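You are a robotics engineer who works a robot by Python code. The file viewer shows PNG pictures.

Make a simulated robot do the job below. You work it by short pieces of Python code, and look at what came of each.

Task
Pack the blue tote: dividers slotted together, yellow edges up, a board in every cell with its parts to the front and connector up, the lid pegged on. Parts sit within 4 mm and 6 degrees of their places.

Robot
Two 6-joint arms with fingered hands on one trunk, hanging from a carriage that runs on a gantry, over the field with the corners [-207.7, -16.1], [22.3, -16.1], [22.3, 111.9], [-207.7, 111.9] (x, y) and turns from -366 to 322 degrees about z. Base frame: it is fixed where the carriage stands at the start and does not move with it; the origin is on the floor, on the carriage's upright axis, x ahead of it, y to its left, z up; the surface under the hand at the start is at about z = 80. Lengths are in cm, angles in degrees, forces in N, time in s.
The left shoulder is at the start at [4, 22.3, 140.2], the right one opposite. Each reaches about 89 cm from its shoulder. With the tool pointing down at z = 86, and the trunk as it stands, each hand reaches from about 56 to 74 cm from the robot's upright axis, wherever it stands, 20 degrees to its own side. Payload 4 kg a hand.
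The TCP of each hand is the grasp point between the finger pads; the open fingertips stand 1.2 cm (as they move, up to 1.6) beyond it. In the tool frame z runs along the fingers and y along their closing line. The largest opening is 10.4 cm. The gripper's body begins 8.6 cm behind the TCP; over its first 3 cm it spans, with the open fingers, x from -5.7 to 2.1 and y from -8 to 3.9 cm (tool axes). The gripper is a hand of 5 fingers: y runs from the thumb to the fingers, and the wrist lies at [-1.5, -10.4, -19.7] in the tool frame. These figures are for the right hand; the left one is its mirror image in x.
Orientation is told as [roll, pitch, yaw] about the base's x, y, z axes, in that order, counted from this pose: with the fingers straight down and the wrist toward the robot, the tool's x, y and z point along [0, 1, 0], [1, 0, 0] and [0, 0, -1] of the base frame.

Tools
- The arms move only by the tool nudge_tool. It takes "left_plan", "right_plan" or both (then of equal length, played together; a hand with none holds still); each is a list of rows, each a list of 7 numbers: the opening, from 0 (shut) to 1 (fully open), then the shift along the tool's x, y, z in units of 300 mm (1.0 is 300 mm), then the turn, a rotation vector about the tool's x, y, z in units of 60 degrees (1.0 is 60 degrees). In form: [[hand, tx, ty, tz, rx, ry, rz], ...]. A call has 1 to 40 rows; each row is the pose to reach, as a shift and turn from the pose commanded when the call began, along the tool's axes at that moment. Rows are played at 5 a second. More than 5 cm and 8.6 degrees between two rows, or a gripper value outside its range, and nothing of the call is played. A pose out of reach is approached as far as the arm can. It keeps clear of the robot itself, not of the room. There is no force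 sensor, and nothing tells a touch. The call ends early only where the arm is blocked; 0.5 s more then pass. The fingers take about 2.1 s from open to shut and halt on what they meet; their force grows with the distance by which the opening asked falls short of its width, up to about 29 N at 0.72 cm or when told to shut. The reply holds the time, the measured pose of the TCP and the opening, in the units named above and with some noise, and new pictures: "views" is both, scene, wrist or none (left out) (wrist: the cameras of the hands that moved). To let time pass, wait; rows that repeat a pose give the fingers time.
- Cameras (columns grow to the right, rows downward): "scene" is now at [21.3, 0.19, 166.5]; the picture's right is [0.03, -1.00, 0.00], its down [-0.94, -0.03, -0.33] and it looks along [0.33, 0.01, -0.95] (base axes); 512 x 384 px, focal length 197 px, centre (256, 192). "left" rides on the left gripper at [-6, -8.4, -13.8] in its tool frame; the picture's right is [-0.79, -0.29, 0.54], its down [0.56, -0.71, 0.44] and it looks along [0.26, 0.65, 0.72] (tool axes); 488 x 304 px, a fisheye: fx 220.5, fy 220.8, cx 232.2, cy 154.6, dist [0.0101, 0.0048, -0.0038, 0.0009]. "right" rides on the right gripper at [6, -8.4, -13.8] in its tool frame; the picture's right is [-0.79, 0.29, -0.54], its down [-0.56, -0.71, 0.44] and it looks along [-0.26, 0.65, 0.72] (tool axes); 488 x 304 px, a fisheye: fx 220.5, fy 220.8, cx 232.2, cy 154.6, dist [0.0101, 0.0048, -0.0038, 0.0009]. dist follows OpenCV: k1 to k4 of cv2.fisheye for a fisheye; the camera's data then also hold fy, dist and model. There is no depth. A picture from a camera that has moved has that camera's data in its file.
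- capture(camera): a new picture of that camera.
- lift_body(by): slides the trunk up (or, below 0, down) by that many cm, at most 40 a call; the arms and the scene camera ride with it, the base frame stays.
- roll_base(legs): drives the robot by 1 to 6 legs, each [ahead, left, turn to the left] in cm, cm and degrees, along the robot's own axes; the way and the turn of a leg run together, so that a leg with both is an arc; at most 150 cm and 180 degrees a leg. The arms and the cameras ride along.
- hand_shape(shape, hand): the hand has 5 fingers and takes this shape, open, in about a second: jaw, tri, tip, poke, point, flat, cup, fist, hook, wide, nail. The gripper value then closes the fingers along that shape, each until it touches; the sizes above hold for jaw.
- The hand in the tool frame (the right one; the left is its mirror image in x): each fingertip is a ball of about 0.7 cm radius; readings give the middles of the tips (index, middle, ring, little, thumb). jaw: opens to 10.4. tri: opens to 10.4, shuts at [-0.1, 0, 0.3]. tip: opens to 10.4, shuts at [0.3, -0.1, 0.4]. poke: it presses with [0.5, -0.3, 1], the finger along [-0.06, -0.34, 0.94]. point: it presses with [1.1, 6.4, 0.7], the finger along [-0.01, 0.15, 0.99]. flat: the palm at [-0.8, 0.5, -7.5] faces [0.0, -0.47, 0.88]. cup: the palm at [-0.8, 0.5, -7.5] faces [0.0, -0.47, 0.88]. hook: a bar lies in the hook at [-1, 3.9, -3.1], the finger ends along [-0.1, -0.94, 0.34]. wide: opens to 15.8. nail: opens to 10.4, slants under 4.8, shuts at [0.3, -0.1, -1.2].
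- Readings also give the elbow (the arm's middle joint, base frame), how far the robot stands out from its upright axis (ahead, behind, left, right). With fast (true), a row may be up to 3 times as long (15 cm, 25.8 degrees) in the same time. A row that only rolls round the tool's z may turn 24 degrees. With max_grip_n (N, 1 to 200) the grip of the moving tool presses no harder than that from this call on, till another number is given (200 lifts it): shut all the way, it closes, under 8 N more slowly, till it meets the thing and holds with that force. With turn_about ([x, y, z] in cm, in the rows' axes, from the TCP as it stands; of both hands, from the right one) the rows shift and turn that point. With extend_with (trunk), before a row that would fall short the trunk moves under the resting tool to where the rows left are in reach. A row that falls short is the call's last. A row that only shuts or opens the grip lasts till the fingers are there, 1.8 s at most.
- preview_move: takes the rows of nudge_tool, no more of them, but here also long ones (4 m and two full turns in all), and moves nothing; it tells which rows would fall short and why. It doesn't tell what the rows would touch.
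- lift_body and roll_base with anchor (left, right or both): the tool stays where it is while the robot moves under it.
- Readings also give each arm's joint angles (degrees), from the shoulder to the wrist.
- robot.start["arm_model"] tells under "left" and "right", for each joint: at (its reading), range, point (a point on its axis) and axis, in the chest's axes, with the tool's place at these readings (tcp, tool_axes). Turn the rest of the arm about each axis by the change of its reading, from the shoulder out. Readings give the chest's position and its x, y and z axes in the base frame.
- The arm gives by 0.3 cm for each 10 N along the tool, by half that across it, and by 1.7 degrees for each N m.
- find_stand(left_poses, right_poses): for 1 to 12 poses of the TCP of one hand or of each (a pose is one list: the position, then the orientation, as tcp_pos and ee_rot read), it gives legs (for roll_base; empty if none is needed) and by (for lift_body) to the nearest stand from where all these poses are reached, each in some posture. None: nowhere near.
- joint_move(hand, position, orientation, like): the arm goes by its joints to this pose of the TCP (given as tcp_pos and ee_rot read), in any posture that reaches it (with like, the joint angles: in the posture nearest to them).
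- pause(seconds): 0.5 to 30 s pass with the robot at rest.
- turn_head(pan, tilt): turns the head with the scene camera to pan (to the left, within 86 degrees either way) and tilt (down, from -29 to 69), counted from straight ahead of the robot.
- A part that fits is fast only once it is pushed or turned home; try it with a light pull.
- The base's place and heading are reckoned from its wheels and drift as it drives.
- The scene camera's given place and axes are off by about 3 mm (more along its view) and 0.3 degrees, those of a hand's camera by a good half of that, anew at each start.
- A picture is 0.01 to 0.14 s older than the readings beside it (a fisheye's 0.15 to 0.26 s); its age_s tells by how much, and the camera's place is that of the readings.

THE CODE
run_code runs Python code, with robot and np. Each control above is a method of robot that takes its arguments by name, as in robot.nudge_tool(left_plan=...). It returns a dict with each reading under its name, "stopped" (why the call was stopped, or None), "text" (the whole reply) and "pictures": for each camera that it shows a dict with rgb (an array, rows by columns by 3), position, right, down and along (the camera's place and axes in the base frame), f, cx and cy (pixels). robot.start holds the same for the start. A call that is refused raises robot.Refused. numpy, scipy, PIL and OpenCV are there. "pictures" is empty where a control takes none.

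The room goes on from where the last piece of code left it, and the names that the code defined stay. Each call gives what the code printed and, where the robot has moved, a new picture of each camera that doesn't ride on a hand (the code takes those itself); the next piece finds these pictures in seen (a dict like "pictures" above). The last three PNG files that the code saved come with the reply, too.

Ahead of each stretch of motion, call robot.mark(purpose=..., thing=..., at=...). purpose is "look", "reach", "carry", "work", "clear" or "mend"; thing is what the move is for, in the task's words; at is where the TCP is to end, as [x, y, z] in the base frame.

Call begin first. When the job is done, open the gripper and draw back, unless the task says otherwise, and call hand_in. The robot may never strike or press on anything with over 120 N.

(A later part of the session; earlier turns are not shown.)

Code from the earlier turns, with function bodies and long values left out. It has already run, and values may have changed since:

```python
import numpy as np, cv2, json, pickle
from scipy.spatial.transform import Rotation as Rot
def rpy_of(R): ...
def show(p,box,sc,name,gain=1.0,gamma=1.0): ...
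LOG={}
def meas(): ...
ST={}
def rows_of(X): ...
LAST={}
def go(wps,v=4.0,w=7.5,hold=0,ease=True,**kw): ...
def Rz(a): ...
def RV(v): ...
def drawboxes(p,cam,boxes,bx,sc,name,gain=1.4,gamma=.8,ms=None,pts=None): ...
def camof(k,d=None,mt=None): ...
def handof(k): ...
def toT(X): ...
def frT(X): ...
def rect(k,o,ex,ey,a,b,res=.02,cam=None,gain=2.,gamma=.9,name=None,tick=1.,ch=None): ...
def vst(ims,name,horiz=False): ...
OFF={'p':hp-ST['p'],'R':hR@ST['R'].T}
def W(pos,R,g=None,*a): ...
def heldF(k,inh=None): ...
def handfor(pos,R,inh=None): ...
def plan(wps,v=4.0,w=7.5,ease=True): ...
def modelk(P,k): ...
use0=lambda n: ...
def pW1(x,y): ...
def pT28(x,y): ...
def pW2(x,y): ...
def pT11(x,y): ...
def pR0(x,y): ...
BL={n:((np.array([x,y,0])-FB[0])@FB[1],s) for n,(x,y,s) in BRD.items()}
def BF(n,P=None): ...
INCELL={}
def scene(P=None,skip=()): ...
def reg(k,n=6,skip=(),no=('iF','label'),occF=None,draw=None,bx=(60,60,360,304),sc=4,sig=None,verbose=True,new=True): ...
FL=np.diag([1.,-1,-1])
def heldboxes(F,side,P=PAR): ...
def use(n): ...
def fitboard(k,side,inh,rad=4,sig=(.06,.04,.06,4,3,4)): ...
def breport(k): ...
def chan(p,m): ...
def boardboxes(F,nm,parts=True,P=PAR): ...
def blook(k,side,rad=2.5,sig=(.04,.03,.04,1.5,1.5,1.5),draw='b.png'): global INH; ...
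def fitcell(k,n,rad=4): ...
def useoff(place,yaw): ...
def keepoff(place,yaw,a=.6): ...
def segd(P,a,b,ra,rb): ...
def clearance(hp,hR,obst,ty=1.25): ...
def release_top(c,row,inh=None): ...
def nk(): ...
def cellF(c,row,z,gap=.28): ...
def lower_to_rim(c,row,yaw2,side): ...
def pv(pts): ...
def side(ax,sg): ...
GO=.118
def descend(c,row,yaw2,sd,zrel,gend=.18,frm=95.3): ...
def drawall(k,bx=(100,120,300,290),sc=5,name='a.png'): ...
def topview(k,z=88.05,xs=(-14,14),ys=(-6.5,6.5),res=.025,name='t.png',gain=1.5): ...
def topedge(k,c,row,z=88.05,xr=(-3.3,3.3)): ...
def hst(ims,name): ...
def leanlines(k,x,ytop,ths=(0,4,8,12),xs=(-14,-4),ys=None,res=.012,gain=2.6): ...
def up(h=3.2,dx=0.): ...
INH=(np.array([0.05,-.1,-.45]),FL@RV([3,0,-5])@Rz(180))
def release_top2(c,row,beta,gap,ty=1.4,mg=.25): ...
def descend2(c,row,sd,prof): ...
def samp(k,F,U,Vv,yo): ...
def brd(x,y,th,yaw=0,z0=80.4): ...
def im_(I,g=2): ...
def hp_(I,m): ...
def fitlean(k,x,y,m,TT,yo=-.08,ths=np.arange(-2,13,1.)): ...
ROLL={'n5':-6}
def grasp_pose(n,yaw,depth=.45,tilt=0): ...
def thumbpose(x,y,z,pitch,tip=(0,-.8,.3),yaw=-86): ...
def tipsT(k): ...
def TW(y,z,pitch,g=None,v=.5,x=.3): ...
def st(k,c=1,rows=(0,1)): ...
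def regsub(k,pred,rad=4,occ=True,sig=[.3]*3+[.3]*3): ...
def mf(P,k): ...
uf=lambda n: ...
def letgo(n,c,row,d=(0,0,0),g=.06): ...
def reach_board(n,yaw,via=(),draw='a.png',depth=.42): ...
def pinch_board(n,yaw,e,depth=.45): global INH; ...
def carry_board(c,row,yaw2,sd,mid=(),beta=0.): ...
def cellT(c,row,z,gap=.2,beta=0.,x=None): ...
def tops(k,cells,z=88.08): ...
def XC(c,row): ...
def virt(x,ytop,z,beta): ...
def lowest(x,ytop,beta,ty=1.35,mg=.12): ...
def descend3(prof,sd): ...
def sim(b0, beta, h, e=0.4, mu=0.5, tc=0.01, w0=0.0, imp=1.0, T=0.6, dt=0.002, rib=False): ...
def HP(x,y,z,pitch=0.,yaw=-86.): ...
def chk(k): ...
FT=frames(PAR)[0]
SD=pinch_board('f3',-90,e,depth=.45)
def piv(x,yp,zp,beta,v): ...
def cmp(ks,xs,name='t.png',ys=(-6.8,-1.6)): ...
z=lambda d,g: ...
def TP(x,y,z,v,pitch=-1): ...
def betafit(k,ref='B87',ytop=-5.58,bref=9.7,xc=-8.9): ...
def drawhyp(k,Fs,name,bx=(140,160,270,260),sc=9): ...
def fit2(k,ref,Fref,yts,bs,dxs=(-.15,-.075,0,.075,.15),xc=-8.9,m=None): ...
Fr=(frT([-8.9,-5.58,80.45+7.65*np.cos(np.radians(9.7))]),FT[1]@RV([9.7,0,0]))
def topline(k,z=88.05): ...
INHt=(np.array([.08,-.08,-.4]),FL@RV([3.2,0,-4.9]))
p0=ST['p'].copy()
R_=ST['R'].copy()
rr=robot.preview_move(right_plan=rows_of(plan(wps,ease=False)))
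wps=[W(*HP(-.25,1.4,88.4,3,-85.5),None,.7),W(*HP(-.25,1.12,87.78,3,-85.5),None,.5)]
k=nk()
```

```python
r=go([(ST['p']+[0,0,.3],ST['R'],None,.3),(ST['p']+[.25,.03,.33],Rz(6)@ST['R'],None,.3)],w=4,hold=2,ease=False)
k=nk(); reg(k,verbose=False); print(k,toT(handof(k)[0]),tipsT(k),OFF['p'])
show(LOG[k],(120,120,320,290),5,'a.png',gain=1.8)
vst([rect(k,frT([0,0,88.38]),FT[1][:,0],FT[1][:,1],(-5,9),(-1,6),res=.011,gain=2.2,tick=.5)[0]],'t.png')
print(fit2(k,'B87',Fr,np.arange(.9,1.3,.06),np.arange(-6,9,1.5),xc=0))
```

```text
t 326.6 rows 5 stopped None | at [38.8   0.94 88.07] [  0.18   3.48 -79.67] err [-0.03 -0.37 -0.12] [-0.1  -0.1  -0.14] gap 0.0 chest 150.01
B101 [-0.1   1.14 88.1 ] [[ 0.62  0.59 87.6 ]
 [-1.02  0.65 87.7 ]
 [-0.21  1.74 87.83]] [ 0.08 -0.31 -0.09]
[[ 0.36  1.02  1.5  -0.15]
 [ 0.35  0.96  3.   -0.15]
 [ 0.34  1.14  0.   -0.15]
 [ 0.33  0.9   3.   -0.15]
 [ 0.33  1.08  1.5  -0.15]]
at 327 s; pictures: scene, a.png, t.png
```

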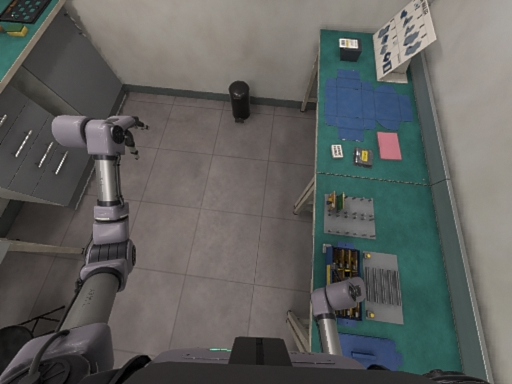

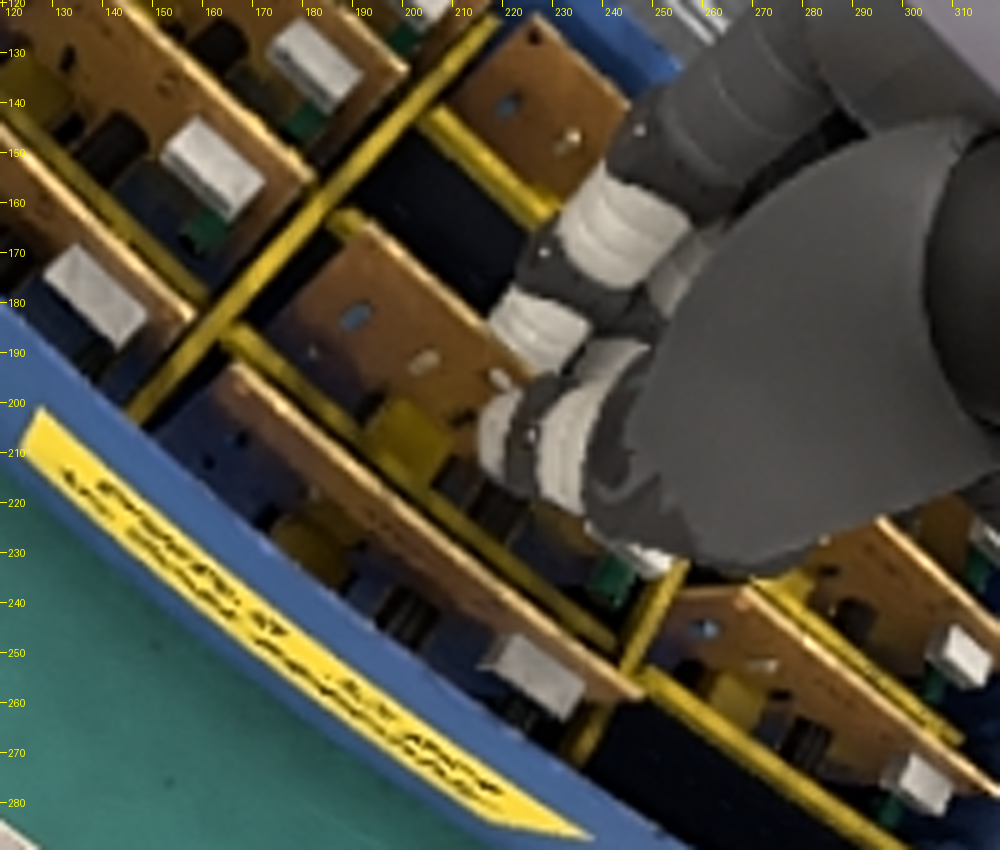

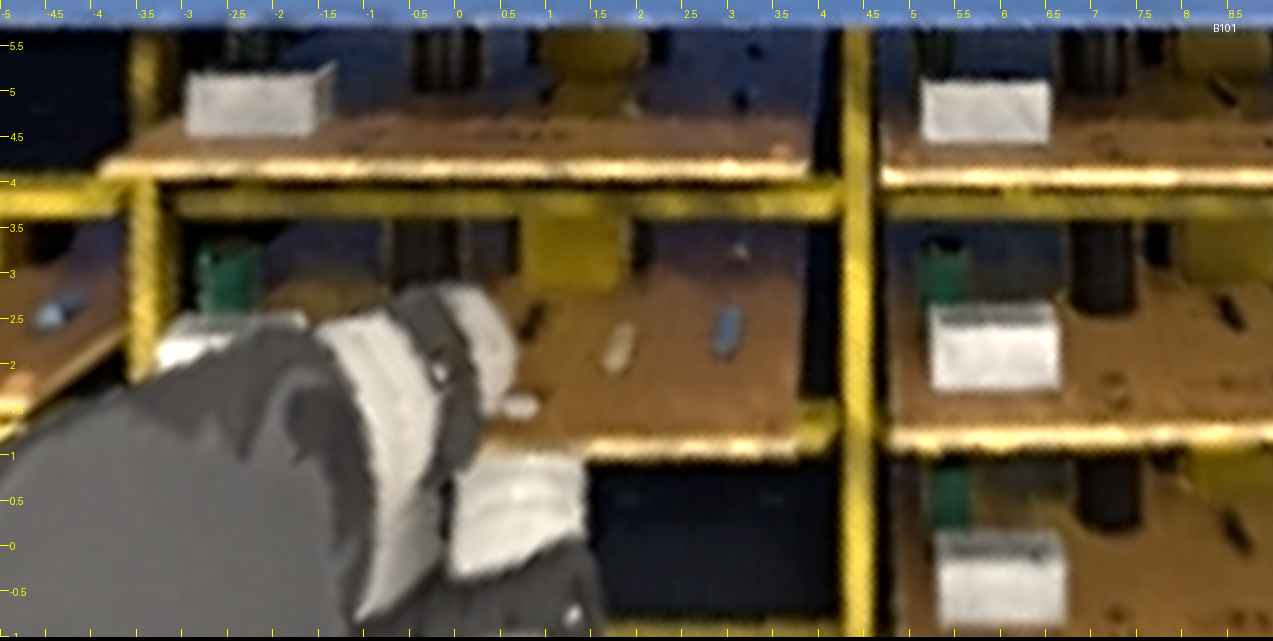

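```python
r=go([(ST['p']+[.05,0,-.45],ST['R'],None,.25)],hold=0,ease=False)
r=letgo('n5',1,1,g=.06)
INCELL['n5']=(np.array([-.1,1.1,88.1]),RV([0,0,0])); INCELL['n4']=(np.array([-8.85,-4.85,88.1]),RV([2,0,0]))
k=nk(); reg(k,verbose=False); print(k,toT(handof(k)[0]),tipsT(k)); 
print(BF('f1')[0],BF('f2')[0],BL['f1'],BL['f2'],ROLL)
INHt=(np.array([.08,-.08,-.3]),FL@RV([3.2,0,-4.9]))
for b in(0,4,5.5):
  for z in (97,88.1):
    hp,hR=handfor(*cellT(0,0,z,.1,b),inh=INHt); print(b,z,hp,rpy_of(hR))
print(LAST['r']['text'])
```

```text
t 327.5 rows 2 stopped None | at [38.93  0.85 87.66] [  0.34   3.31 -79.75] err [ 0.05 -0.45 -0.08] [-0.23 -0.29 -0.23] gap 0.0 chest 150.02
t 328.7 None gap 0.42
B102 [-0.04  1.23 87.58] [[ 0.83  0.26 87.15]
 [-0.85  0.17 87.13]
 [-0.21  2.19 87.41]]
[73.9   4.47 88.25] [73.9   0.33 88.25] (array([ 4.99, 10.07,  0.  ]), 1) (array([5.  , 5.93, 0.  ]), -1) {'n5': -6}
0 97 [30.22  3.63 96.71] [ -0.14  -3.2  -85.13]
0 88.1 [30.22  3.63 87.81] [ -0.14  -3.2  -85.13]
4 97 [30.22  3.31 96.7 ] [  0.2    0.79 -85.13]
4 88.1 [30.22  3.31 87.8 ] [  0.2    0.79 -85.13]
5.5 97 [30.22  3.19 96.7 ] [  0.33   2.28 -85.13]
5.5 88.1 [30.22  3.19 87.8 ] [  0.33   2.28 -85.13]
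time: 328.7
left_tcp_pos: [76.44, 82.57, 117.32]
left_ee_rot: [0.0, -0.1, 5.4]
left_finger_gap: 10.41
left_shape: jaw
left_fingertips: [[-1.17, 5.81, 0.34], [0.98, 5.84, 0.38], [3.09, 6.0, -0.06], [5.52, 5.54, -1.8], [0.01, -5.93, 0.19]]
left_joint angles: [26.6, 25.9, 0.0, 94.0, 25.6, -83.2, 1.8]
left_elbow: [38.3, 74.07, 123.62]
right_tcp_pos: [38.84, 1.13, 87.57]
right_ee_rot: [0.1, 3.4, -79.8]
right_finger_gap: 0.42
right_shape: tri
right_fingertips: [[0.68, 1.13, 0.36], [-0.99, 0.92, 0.39], [-2.77, -0.57, -6.47], [-4.29, -0.82, -7.0], [0.01, -0.97, 0.22]]
right_joint angles: [-39.7, -2.2, 0.0, 101.8, -39.7, -64.0, 102.3]
right_elbow: [7.5, 12.53, 121.44]
right joints allow a turn about the tool's z of: [80.0, -70.0]
trunk travel left (down, up): [-67.3, 12.7]
robot x, y, heading: [21.07, 34.92, 5.4]
stands out: [66.8, 22.3, 48.7, 40.5]
chest position: [21.28, 34.77, 150.01]
chest axes: [[0.9956, 0.0933, 0.0], [-0.0933, 0.9956, 0.0], [0.0, 0.0, 1.0]]
head pan, tilt: [2.0, 70.9]
at 329 s; pictures: scene
```

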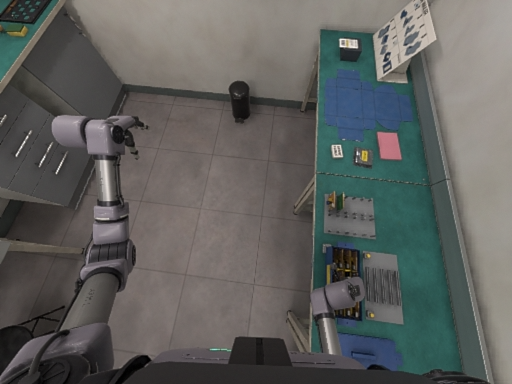

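```python
k=nk(); reg(k,verbose=False); print(k,toT(handof(k)[0]),tipsT(k)); cmp([k],(-5,9),ys=(-1,6))
def pvp(poses,g=0.):
    rows=[]
    for pos,R in poses:
        rv=Rot.from_matrix(ST['R'].T@R).as_rotvec()
        rows.append([g]+list(map(float,ST['R'].T@(np.array(pos)-ST['p'])/30))+list(map(float,np.degrees(rv)/60)))
    return robot.preview_move(right_plan=rows)['text']
for yw in (0,5):
  for b in(4,5.5,7):
    P=[(ST['p']+[0,0,9],ST['R'])]+[handfor(*cellT(0,0,z,.1,b),inh=INHt) for z in (97,92,88.1)]
    P=[P[0]]+[(p+[-.15,.25,.1],Rz(yw)@R) for p,R in P[1:]]
    print(yw,b,pvp(P)[:330].replace('\n',' | '))
gp,gR=grasp_pose('f1',-90,depth=.3); print(gp,rpy_of(gR)); print(pvp([(ST['p']+[0,0,5],ST['R']),(gp+[0,0,9],gR),(gp,gR)])[:300])
```

```text
B103 [-0.04  1.23 87.58] [[ 0.83  0.26 87.15]
 [-0.85  0.16 87.13]
 [-0.21  2.19 87.41]]
[array([  4.5 ,   9.72, 101.86])]
0 4 right hand would fall short: row 2, 3 (row 2: the arm would meet the robot's body; short by 4.3 cm and 3.0 degrees; another posture of the arm reaches the last pose; with extend_with the robot looks for a place from which the rows are in reach) | right fingertips at the last pose, as now bent (base frame): [[30.8, 2.3, 87.2], [29.
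0 5.5 right hand would fall short: row 2 (row 2: the arm would meet the robot's body; short by 3.3 cm and 2.0 degrees; another posture of the arm reaches the last pose; with extend_with the robot looks for a place from which the rows are in reach) | right fingertips at the last pose, as now bent (base frame): [[30.8, 2.1, 87.2], [29.1, 
0 7 right hand would fall short: row 2 (row 2: the arm would meet the robot's body; short by 1.8 cm and 1.0 degrees; another posture of the arm reaches the last pose; with extend_with the robot looks for a place from which the rows are in reach) | right fingertips at the last pose, as now bent (base frame): [[30.8, 2.0, 87.2], [29.1, 
5 4 right hand would fall short: row 2 (row 2: the arm would meet the robot's body; short by 3.7 cm and 1.0 degrees; another posture of the arm reaches the last pose; with extend_with the robot looks for a place from which the rows are in reach) | right fingertips at the last pose, as now bent (base frame): [[30.8, 2.3, 87.2], [29.2, 
5 5.5 right hand would fall short: row 2 (row 2: the arm would meet the robot's body; short by 2.5 cm and 0.0 degrees; another posture of the arm reaches the last pose; with extend_with the robot looks for a place from which the rows are in reach) | right fingertips at the last pose, as now bent (base frame): [[30.8, 2.2, 87.2], [29.2, 
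5 7 right hand would fall short: row 2 (row 2: the arm would meet the robot's body; short by 0.4 cm and 0.0 degrees; another posture of the arm reaches the last pose; with extend_with the robot looks for a place from which the rows are in reach) | right fingertips at the last pose, as now bent (base frame): [[30.8, 2.1, 87.2], [29.2, 
[73.9   4.39 87.95] [  0.     0.   -87.04]
every row is in reach
right fingertips at the last pose, as now bent (base frame): [[74.6, 3.0, 87.5], [72.9, 3.1, 87.5], [71.1, 4.5, 94.4], [69.5, 4.7, 94.9], [73.8, 5.1, 87.6]]
at 329 s; pictures: scene, t.png
```

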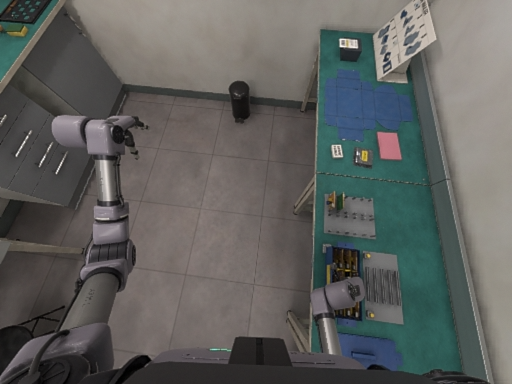

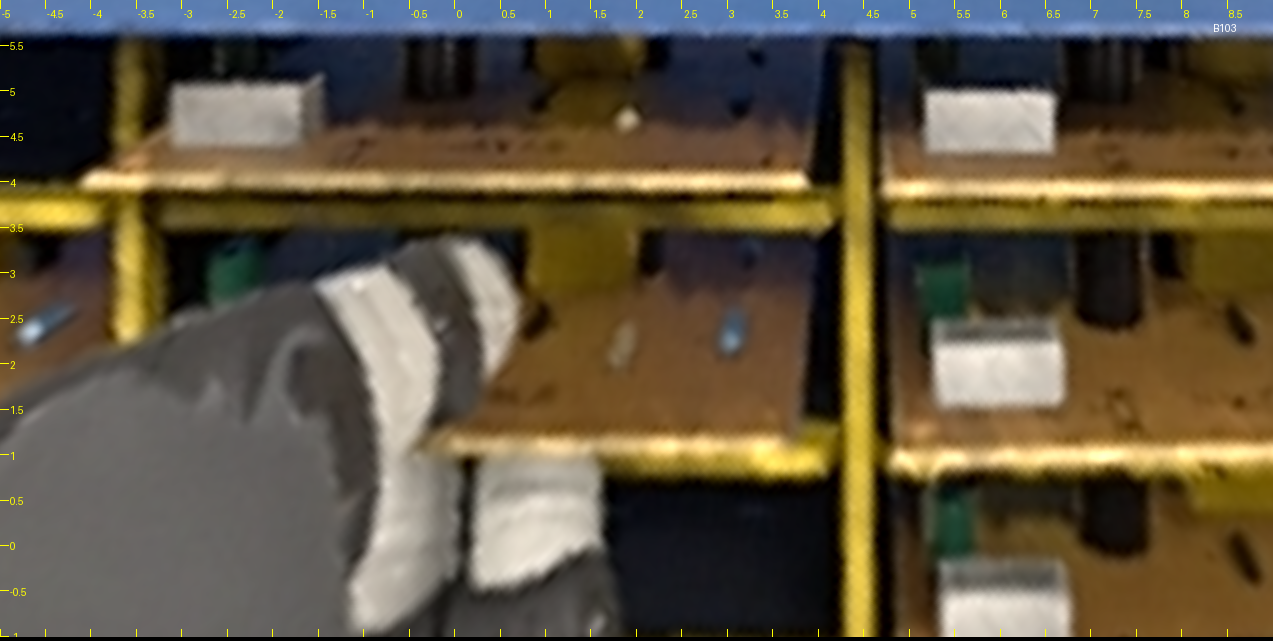

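```python
g1,R1=grasp_pose('f1',-90,depth=.3); g2,R2=grasp_pose('f2',-90,depth=.3)
def okstand(d,b=4):
    d=np.array(d,float); o=np.array([-.15,.25,.1])
    A=[handfor(*cellT(0,0,z,.25,b),inh=INHt) for z in (97.5,92,88.1)]
    t1=pvp([(ST['p']+[0,0,9],ST['R'])]+[(p+o-d,R) for p,R in A])
    t2=pvp([(ST['p']+[0,0,5],ST['R']),(g1+[0,0,9]-d,R1),(g1-d,R1),(g2-d,R2),(g2+[0,0,9]-d,R2)])
    f=lambda t:'ok' if t.startswith('every') else t[29:110].replace('\n',' ')
    return f(t1),f(t2)
for d in [(0,3,0),(0,5,0),(0,7,0),(-3,3,0),(-4,0,0),(-6,0,0),(0,0,4),(0,0,8),(0,4,3),(-2,4,0)]:
    print(d,okstand(d))
```

```text
(0, 3, 0) ('ok', 'ok')
(0, 5, 0) ('ok', 'ok')
(0, 7, 0) ('ok', 'ok')
(-3, 3, 0) ('ok', 'ok')
(-4, 0, 0) ("row 2, 3 (row 2: the arm would meet the robot's body; short by 2.4 cm and 3.0 deg", 'ok')
(-6, 0, 0) ("row 2, 3 (row 2: the arm would meet the robot's body; short by 1.6 cm and 3.0 deg", 'ok')
(0, 0, 4) ("row 2 (row 2: the arm would meet the robot's body; short by 2.5 cm and 2.0 degree", 'ok')
(0, 0, 8) ('ok', 'row 3, 4 (row 3: joint 3 at its end (1 is at the shoulder); short by 2.0 cm and 0')
(0, 4, 3) ('ok', 'ok')
(-2, 4, 0) ('ok', 'ok')
at 329 s; pictures: scene
```

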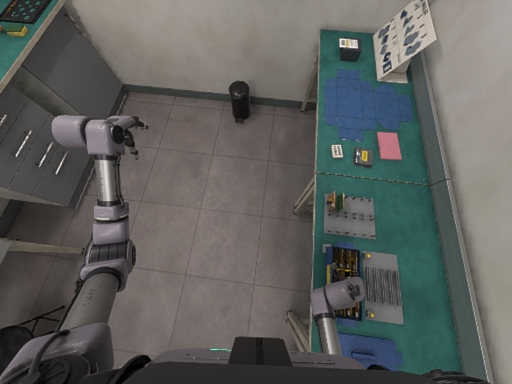

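```python
def rollb(legs,**kw):
    a=np.array(LAST['r']['robot x, y, heading'],float); 
    r=robot.roll_base(legs=legs,**kw); LAST['r']=r; b=np.array(r['robot x, y, heading'],float)
    Rr=Rz(b[2]-a[2]); ST['p']=np.r_[b[:2],0]+Rr@(ST['p']-np.r_[a[:2],0]); ST['R']=Rr@ST['R']
    p,R=meas(); print('t',r['time'],r['stopped'],a,b,'hand',p,rpy_of(R),'err',p-ST['p'],np.degrees(Rot.from_matrix(R@ST['R'].T).as_rotvec())); return r
robot.mark(purpose='clear',thing='board',at=list(map(float,ST['p']+[3,0,5])))
r=go([(ST['p']+[0,-.1,1.6],ST['R'],None,1.2),(ST['p']+[3,-.1,5.],Rz(-5)@ST['R'],GO,3.)])
robot.mark(purpose='reach',thing='board',at=list(map(float,g1)))
r=rollb([[.47,5.,0]])
k=nk(); reg(k,sig=[.3]*3+[.3]*3,draw='a.png',bx=(40,40,400,304),sc=3); tops(k,[(0,3),(1,3),(0,2),(1,1),(1,0),(2,1)])
```

```text
t 329.9 rows 4 stopped None | at [41.95  0.89 92.89] [  0.52   3.62 -84.47] err [ 0.07 -0.31  0.15] [ 0.06 -0.42  0.04] gap 1.16 chest 150.01
t 331.1 None [21.07 34.92  5.3 ] [21.27 39.36  5.2 ] hand [41.75  5.79 92.81] [  0.61   3.53 -84.54] err [-0.27  0.18  0.07] [-0.02 -0.51  0.07]
B104 n 267 med 0.16 hand [41.92  5.85 92.73] [  0.37   3.25 -84.38] | minus cmd [-0.11  0.24 -0.01] [-0.32 -0.31  0.24]
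[(1, 0, 5, 4.0, 'lean 0.5'), (2, 1, 13, 1.08, 'lean -0.6')] camera [  8.1  14.1 107. ]
at 331 s; pictures: scene, a.png
```

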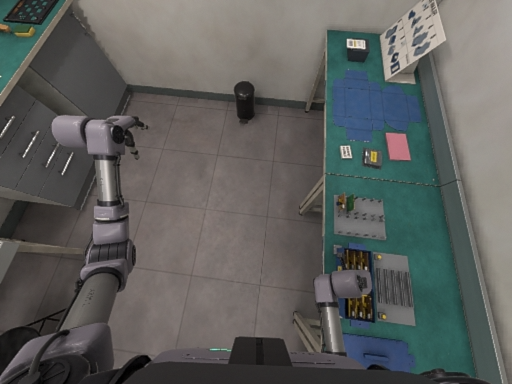

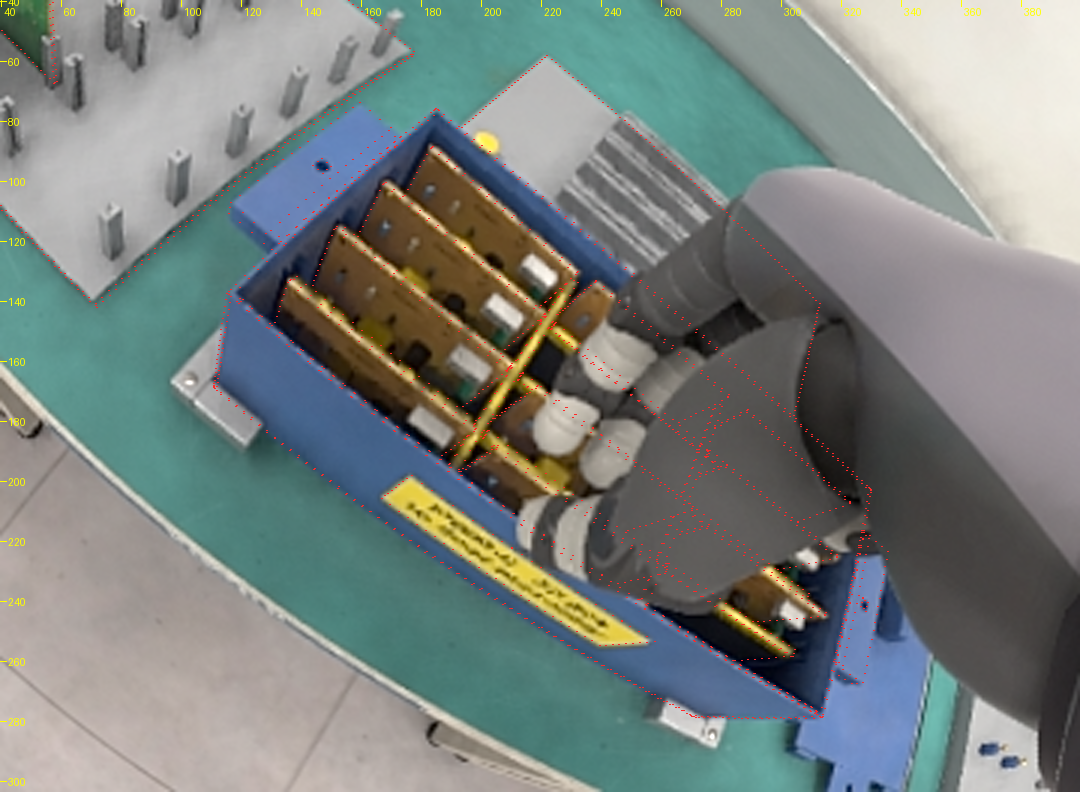

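```python
ST['p']=ST['p']+np.array([-.22,.47,0]); ST['R']=Rz(.15)@ST['R']
OFF['p']=np.array([.1,-.22,-.08]); OFF['R']=RV([-.2,-.35,.05])
robot.mark(purpose='reach',thing='board',at=list(map(float,frT([-8.8,1.6,87.75]))))
wps=[W(*HP(-6.5,2.6,91.3,-2,-85),.09),W(*HP(-8.8,1.62,89.4,-3,-85),None,1.5)]
rr=robot.preview_move(right_plan=rows_of(plan(wps))); print(rr['text'][:40])
r=go(wps,hold=2)
k=nk(); reg(k,verbose=False); print(k,toT(handof(k)[0]),rpy_of(handof(k)[1]),tipsT(k),OFF['p']); tops(k,[(0,3),(0,2),(0,1),(1,1),(1,0),(2,1)])
show(LOG[k],(60,60,400,304),4,'a.png',gain=1.8); topview(k,res=.02)
```

```text
every row is in reach
right fingertips a
t 332.7 rows 8 stopped None | at [30.24  1.34 89.42] [ -0.03  -2.69 -85.22] err [ 0.12 -0.36 -0.06] [ 0.11 -0.55 -0.17] gap 0.92 chest 149.97
B105 [-8.73  1.43 89.58] [ -0.17  -2.79 -85.01] [[-7.87  0.22 89.22]
 [-9.65  0.09 89.23]
 [-8.86  2.68 89.15]] [ 0.17 -0.41  0.1 ]
[(0, 3, 6, -4.94, 'lean -2.6'), (0, 1, 5, 1.34, 'lean 3.2'), (1, 1, 16, 1.1, 'lean -0.4'), (1, 0, 16, 4.02, 'lean 0.8'), (2, 1, 14, 1.06, 'lean -0.8')] camera [ -3.4  10.9 102.9]
at 333 s; pictures: scene, a.png, t.png
```

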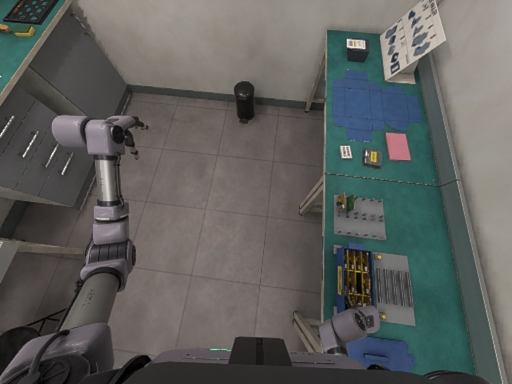

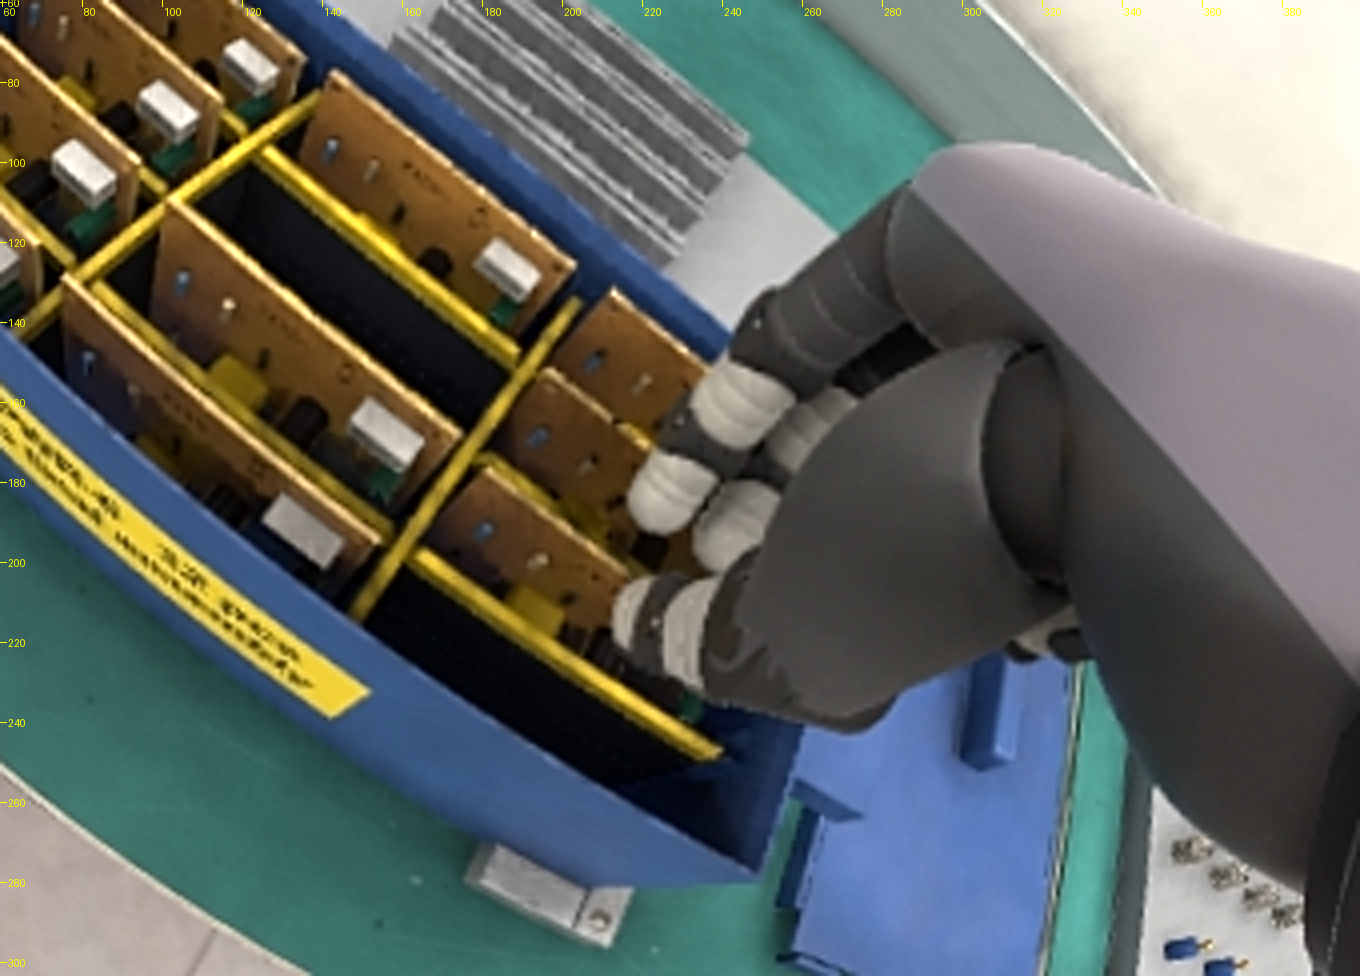

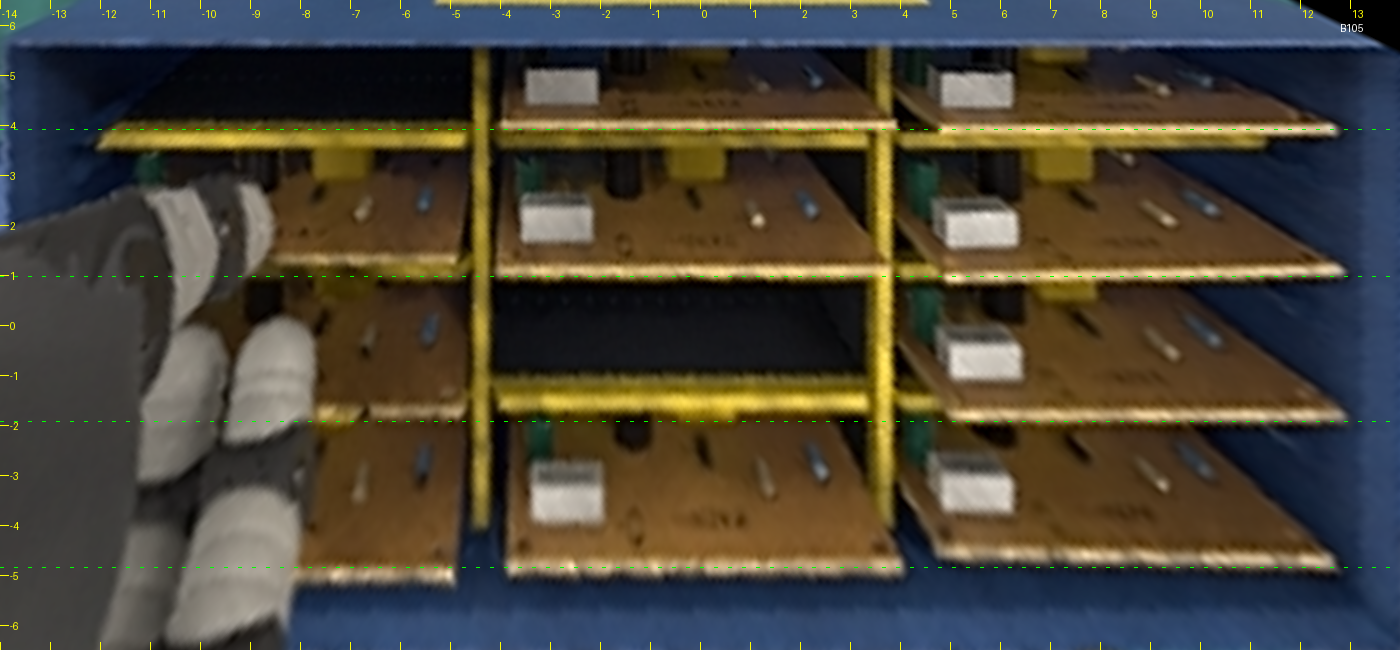

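```python
OFF['p']=np.array([.16,-.36,0.])
wps=[W(*HP(-8.8,1.62,88.5,-3,-85),None,.8),W(*HP(-8.8,1.62,87.76,-3,-85),None,.6)]
r=go(wps,hold=2,ease=False)
k=nk(); reg(k,verbose=False); print(k,toT(handof(k)[0]),rpy_of(handof(k)[1]),tipsT(k),OFF['p']); tops(k,[(0,3),(0,2),(0,1)])
show(LOG[k],(120,120,320,290),5,'a.png',gain=1.8)
```

```text
t 333.8 rows 5 stopped None | at [30.14  1.44 87.93] [ -0.08  -2.78 -85.2 ] err [ 0.09 -0.4   0.17] [ 0.23 -0.59 -0.16] gap 0.92 chest 149.97
B106 [-8.69  1.6  87.89] [ -0.23  -2.74 -85.07] [[-7.82  0.39 87.53]
 [-9.61  0.27 87.54]
 [-8.82  2.85 87.46]] [ 0.27 -0.38  0.13]
[(0, 3, 4, -4.97, 'lean -3.0')] camera [ -3.4  11.1 101.3]
at 334 s; pictures: scene, a.png
```

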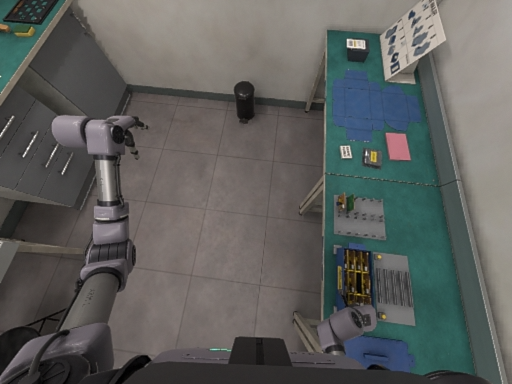

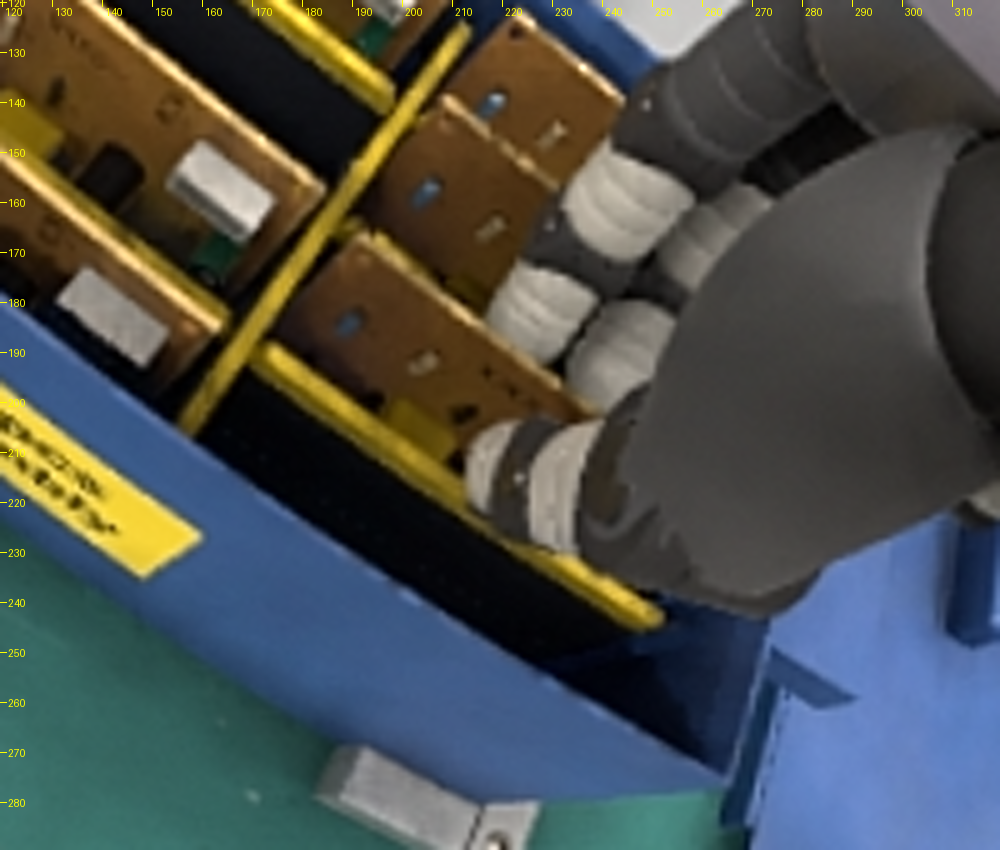

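```python
r=go([(ST['p']+[-.05,-.15,-.17],ST['R'],0.0)],hold=2,max_grip_n=16)
k=nk(); reg(k,verbose=False); print(k,toT(handof(k)[0]),rpy_of(handof(k)[1]),tipsT(k),OFF['p'],LOG[k]['tips'][[0,1,4]])
hp,hR=handof(k); dep=88.08-toT(hp)[2]; print('depth',dep)
del INCELL['n2']; SD='tan'
INH=(np.array([toT(hp)[0]*0+(hR.T@(frT([-8.85,1.4,88.08])-hp))[0],-.08,-dep]),FL@RV([3.2,0,-4.9]))
INH=fitboard(k,SD,INH,rad=3,sig=(.08,.06,.03,3,1,3)); breport(k)
B={a:b for a,b in scene().items() if a[:4]!='ribs' and a[0]!='p'}; B.update(heldboxes(heldF(k),SD)); drawboxes(LOG[k],camof(k),B,(100,120,300,290),5,'b.png',gain=1.6)
```

```text
t 334.9 rows 3 stopped None | at [30.16  1.43 87.58] [ -0.07  -2.76 -85.34] err [ 0.16 -0.26 -0.01] [ 0.24 -0.6  -0.3 ] gap 0.0 chest 149.97
B107 [-8.81  1.48 87.7 ] [ -0.24  -2.73 -85.03] [[-8.12  0.8  87.29]
 [-9.74  0.79 87.39]
 [-8.91  1.97 87.37]] [ 0.2  -0.35  0.11] [[ 0.63  0.71  0.44]
 [-0.98  0.59  0.34]
 [-0.05 -0.52  0.3 ]]
depth 0.3839276538135721
held: n 16 med 0.56 d [ 0.09 -0.02  0.    0.38 -0.11  0.02] +- [0.03 0.05 0.03 2.68 0.72 1.36]
top [-8.77  1.54 88.08]  bot+ [-4.91  1.66 80.43]  bot- [-12.65   1.64  80.43]  rot [0.83 0.03 0.11]
at 335 s; pictures: scene, b.png
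```

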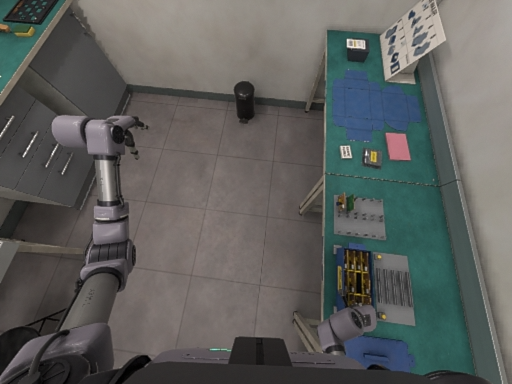

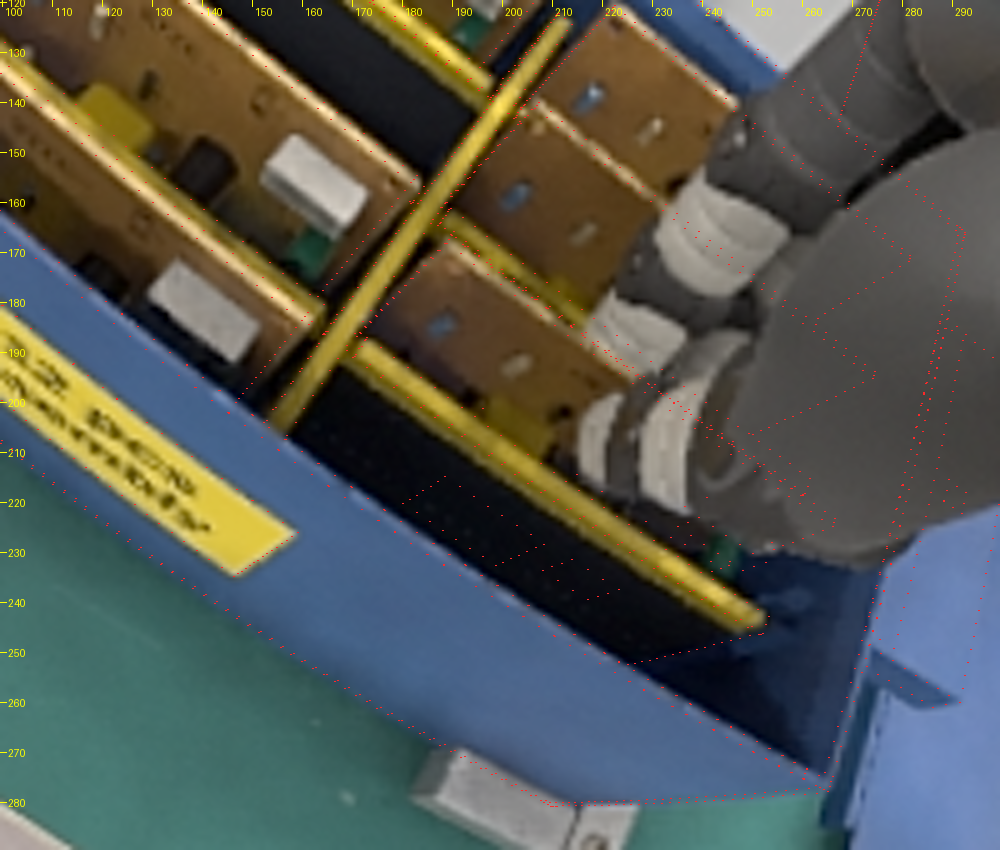

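```python
OFF['p']=np.array([.16,-.33,.05]); OFF['R']=handof(k)[1]@LOG[k]['cmd'][1].T
def CW(c,row,z,gap,beta,v,x=None): return W(*handfor(*cellT(c,row,z,gap,beta,x)),None,v)
print(XC(0,0),XC(0,1),XC(1,2))
robot.mark(purpose='carry',thing='board',at=list(map(float,handfor(*cellT(0,0,88.1,.1,4))[0])))
wps=[CW(0,1,88.9,.2,0,.7,-8.78),CW(0,1,91,.3,0,1.5,-8.78),CW(0,1,94.6,.3,.5,2,-8.76),CW(0,1,95.5,-.9,2,1.3,-8.74),CW(0,0,95.5,.3,4,1.2)]
rr=robot.preview_move(right_plan=rows_of(plan(wps,ease=False))); print(rr['text'][:40])
r=go(wps,hold=2,ease=False)
k=nk(); blook(k,SD,rad=4,sig=(.06,.04,.06,3,2.5,3))
```

```text
-8.72 -8.85 0.0
every row is in reach
right fingertips a
t 336.9 rows 9 stopped None | at [30.11  3.16 94.82] [  0.26   0.09 -85.2 ] err [ 0.02 -0.32 -0.25] [-0.05 -0.65 -0.05] gap 0.0 chest 149.97
B108 n 423 med 0.15 hand [30.31  3.27 95.03] [ -0.27  -0.04 -85.2 ] | minus cmd [ 0.21 -0.21 -0.04] [-0.23 -0.13 -0.04]
held: n 33 med 0.13 d [ 0.02 -0.04  0.07 -3.37  0.59 -0.8 ] +- [0.03 0.03 0.05 0.24 0.46 0.45]
top [-8.63  3.46 95.48]  bot+ [-4.88  3.42 87.77]  bot- [-12.62   3.54  87.89]  rot [ 0.13  0.91 -0.83]
inh [ 0.08 -0.05 -0.46] [ 0.2   0.64 -5.66]
at 337 s; pictures: scene, b.png
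```

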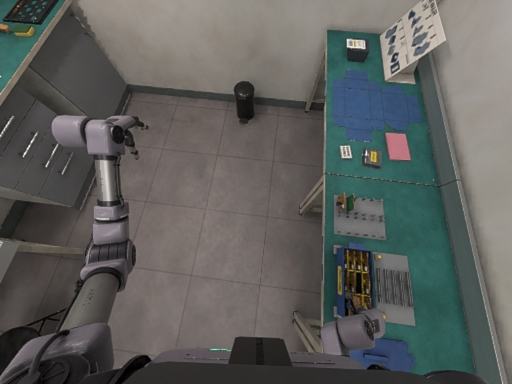

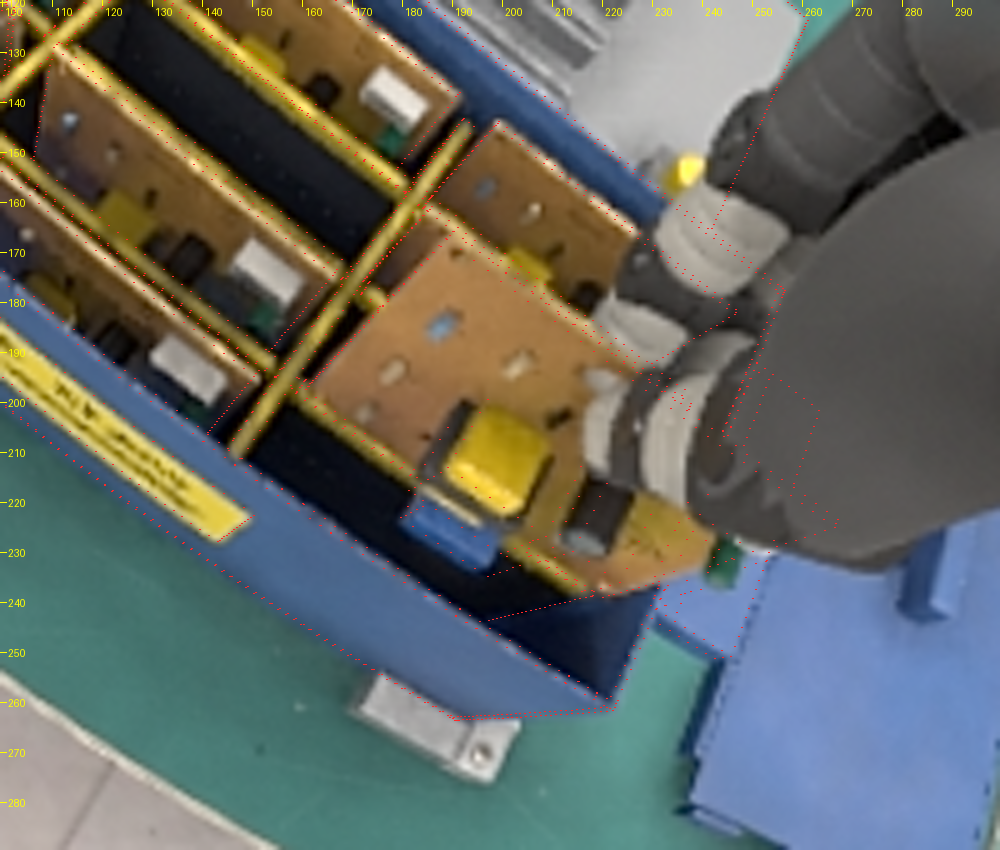

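```python
for b,g in((5,.2),(5.5,.2),(6,.2)):
    hp,hR=handfor(*cellT(0,0,88.05,g,b)); print(b,g,toT(hp),[round(clearance(hp,hR,[frT([-8.8,5.8,88.68])],ty=ty),2) for ty in(.6,1.0)])
k=descend2(0,0,SD,[(94.4,.35,2,.9),(92,.33,3.5,1.),(90,.28,4.5,1.),(88.25,.22,5.5,.85)])
```

```text
5 0.2 [-8.79  3.33 87.59] [np.float64(0.25), np.float64(-0.09)]
5.5 0.2 [-8.79  3.29 87.59] [np.float64(0.3), np.float64(-0.03)]
6 0.2 [-8.79  3.26 87.59] [np.float64(0.35), np.float64(0.02)]
t 339.0 rows 10 stopped None | at [30.05  3.13 87.59] [  1.41   5.44 -84.36] err [ 0.04 -0.21 -0.24] [ 0.02 -0.35 -0.07] gap 0.0 chest 149.97
B109 n 416 med 0.14 hand [30.15  3.1  87.8 ] [  1.21   5.41 -84.3 ] | minus cmd [ 0.14 -0.24 -0.03] [-0.03 -0.15  0.  ]
top [-8.8   3.25 88.26]  bot+ [-4.92  4.02 80.65]  bot- [-12.66   4.01  80.65]  rot [ 5.7  -0.02  0.05]
target top [-8.72  3.29 88.25] bottom [-8.72  4.02 80.64]
at 339 s; pictures: scene, b.png
```

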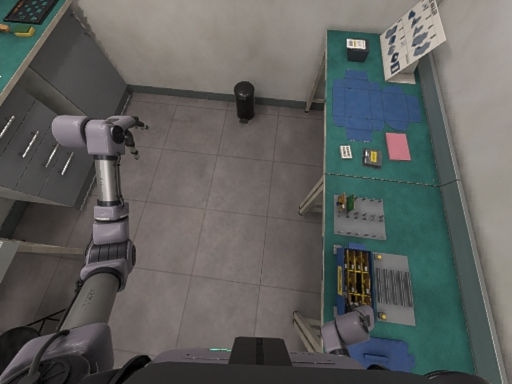

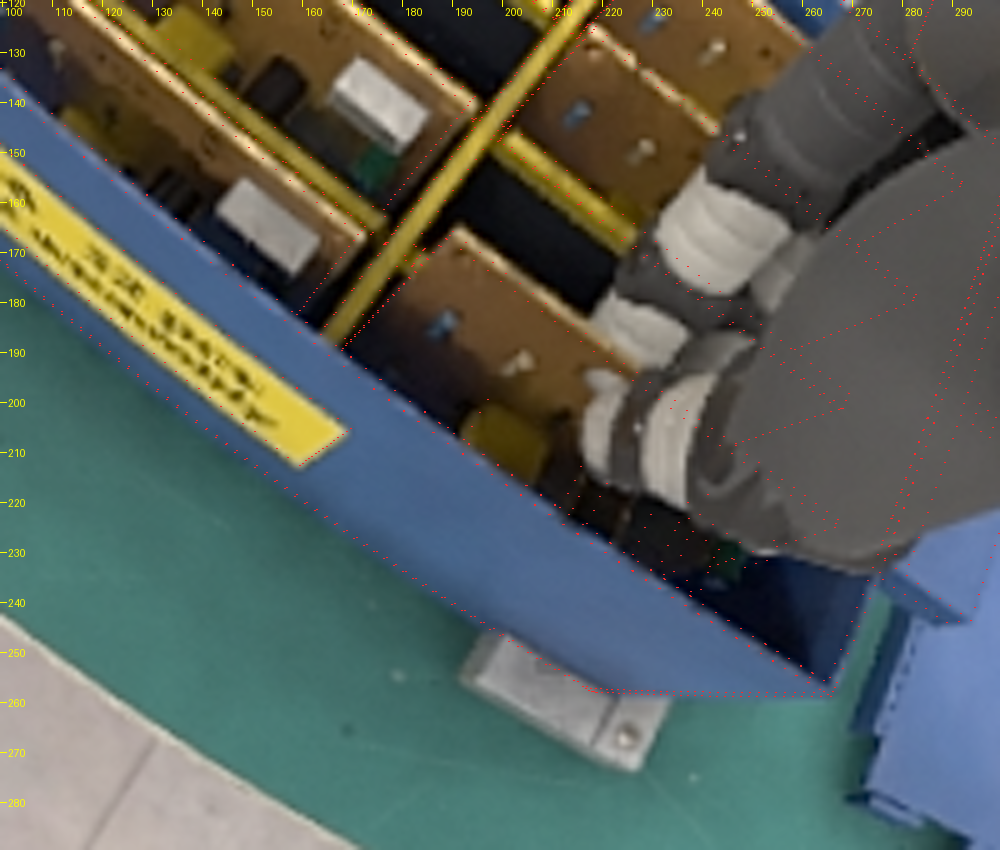

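```python
r=letgo('n2',0,0,d=(.04,0,-.33),g=.055)
INCELL['n2']=(np.array([-8.78,3.95,88.1]),RV([0,0,0]))
r=go([(ST['p']+[0,.1,.7],ST['R'],None,.5),(ST['p']+[0,.2,1.6],ST['R'],None,1.)],ease=False)
p0=ST['p'].copy()
e=reach_board('f1',-90,via=[(p0+[2.5,0,3.],ST['R'],GO,3.)],depth=.33)
```

```text
t 340.2 None gap 0.44
t 341.3 rows 3 stopped None | at [30.15  3.26 88.78] [  1.42   5.58 -84.42] err [ 0.1  -0.28 -0.31] [ 0.16 -0.34 -0.14] gap 0.55 chest 149.97
t 344.8 rows 17 stopped None | at [74.05  4.31 88.13] [  0.41   0.36 -87.29] err [ 0.07 -0.35  0.24] [-0.03 -0.56 -0.2 ] gap 1.19 chest 149.97
B110 n 36 med 0.16 hand [73.88  4.42 88.1 ] [  0.09   0.16 -87.27] | minus cmd [-0.09 -0.24  0.2 ] [-0.25 -0.24 -0.17]
board top in hand [ 0.02 -0.05 -0.15]
at 345 s; pictures: scene, a.png
```

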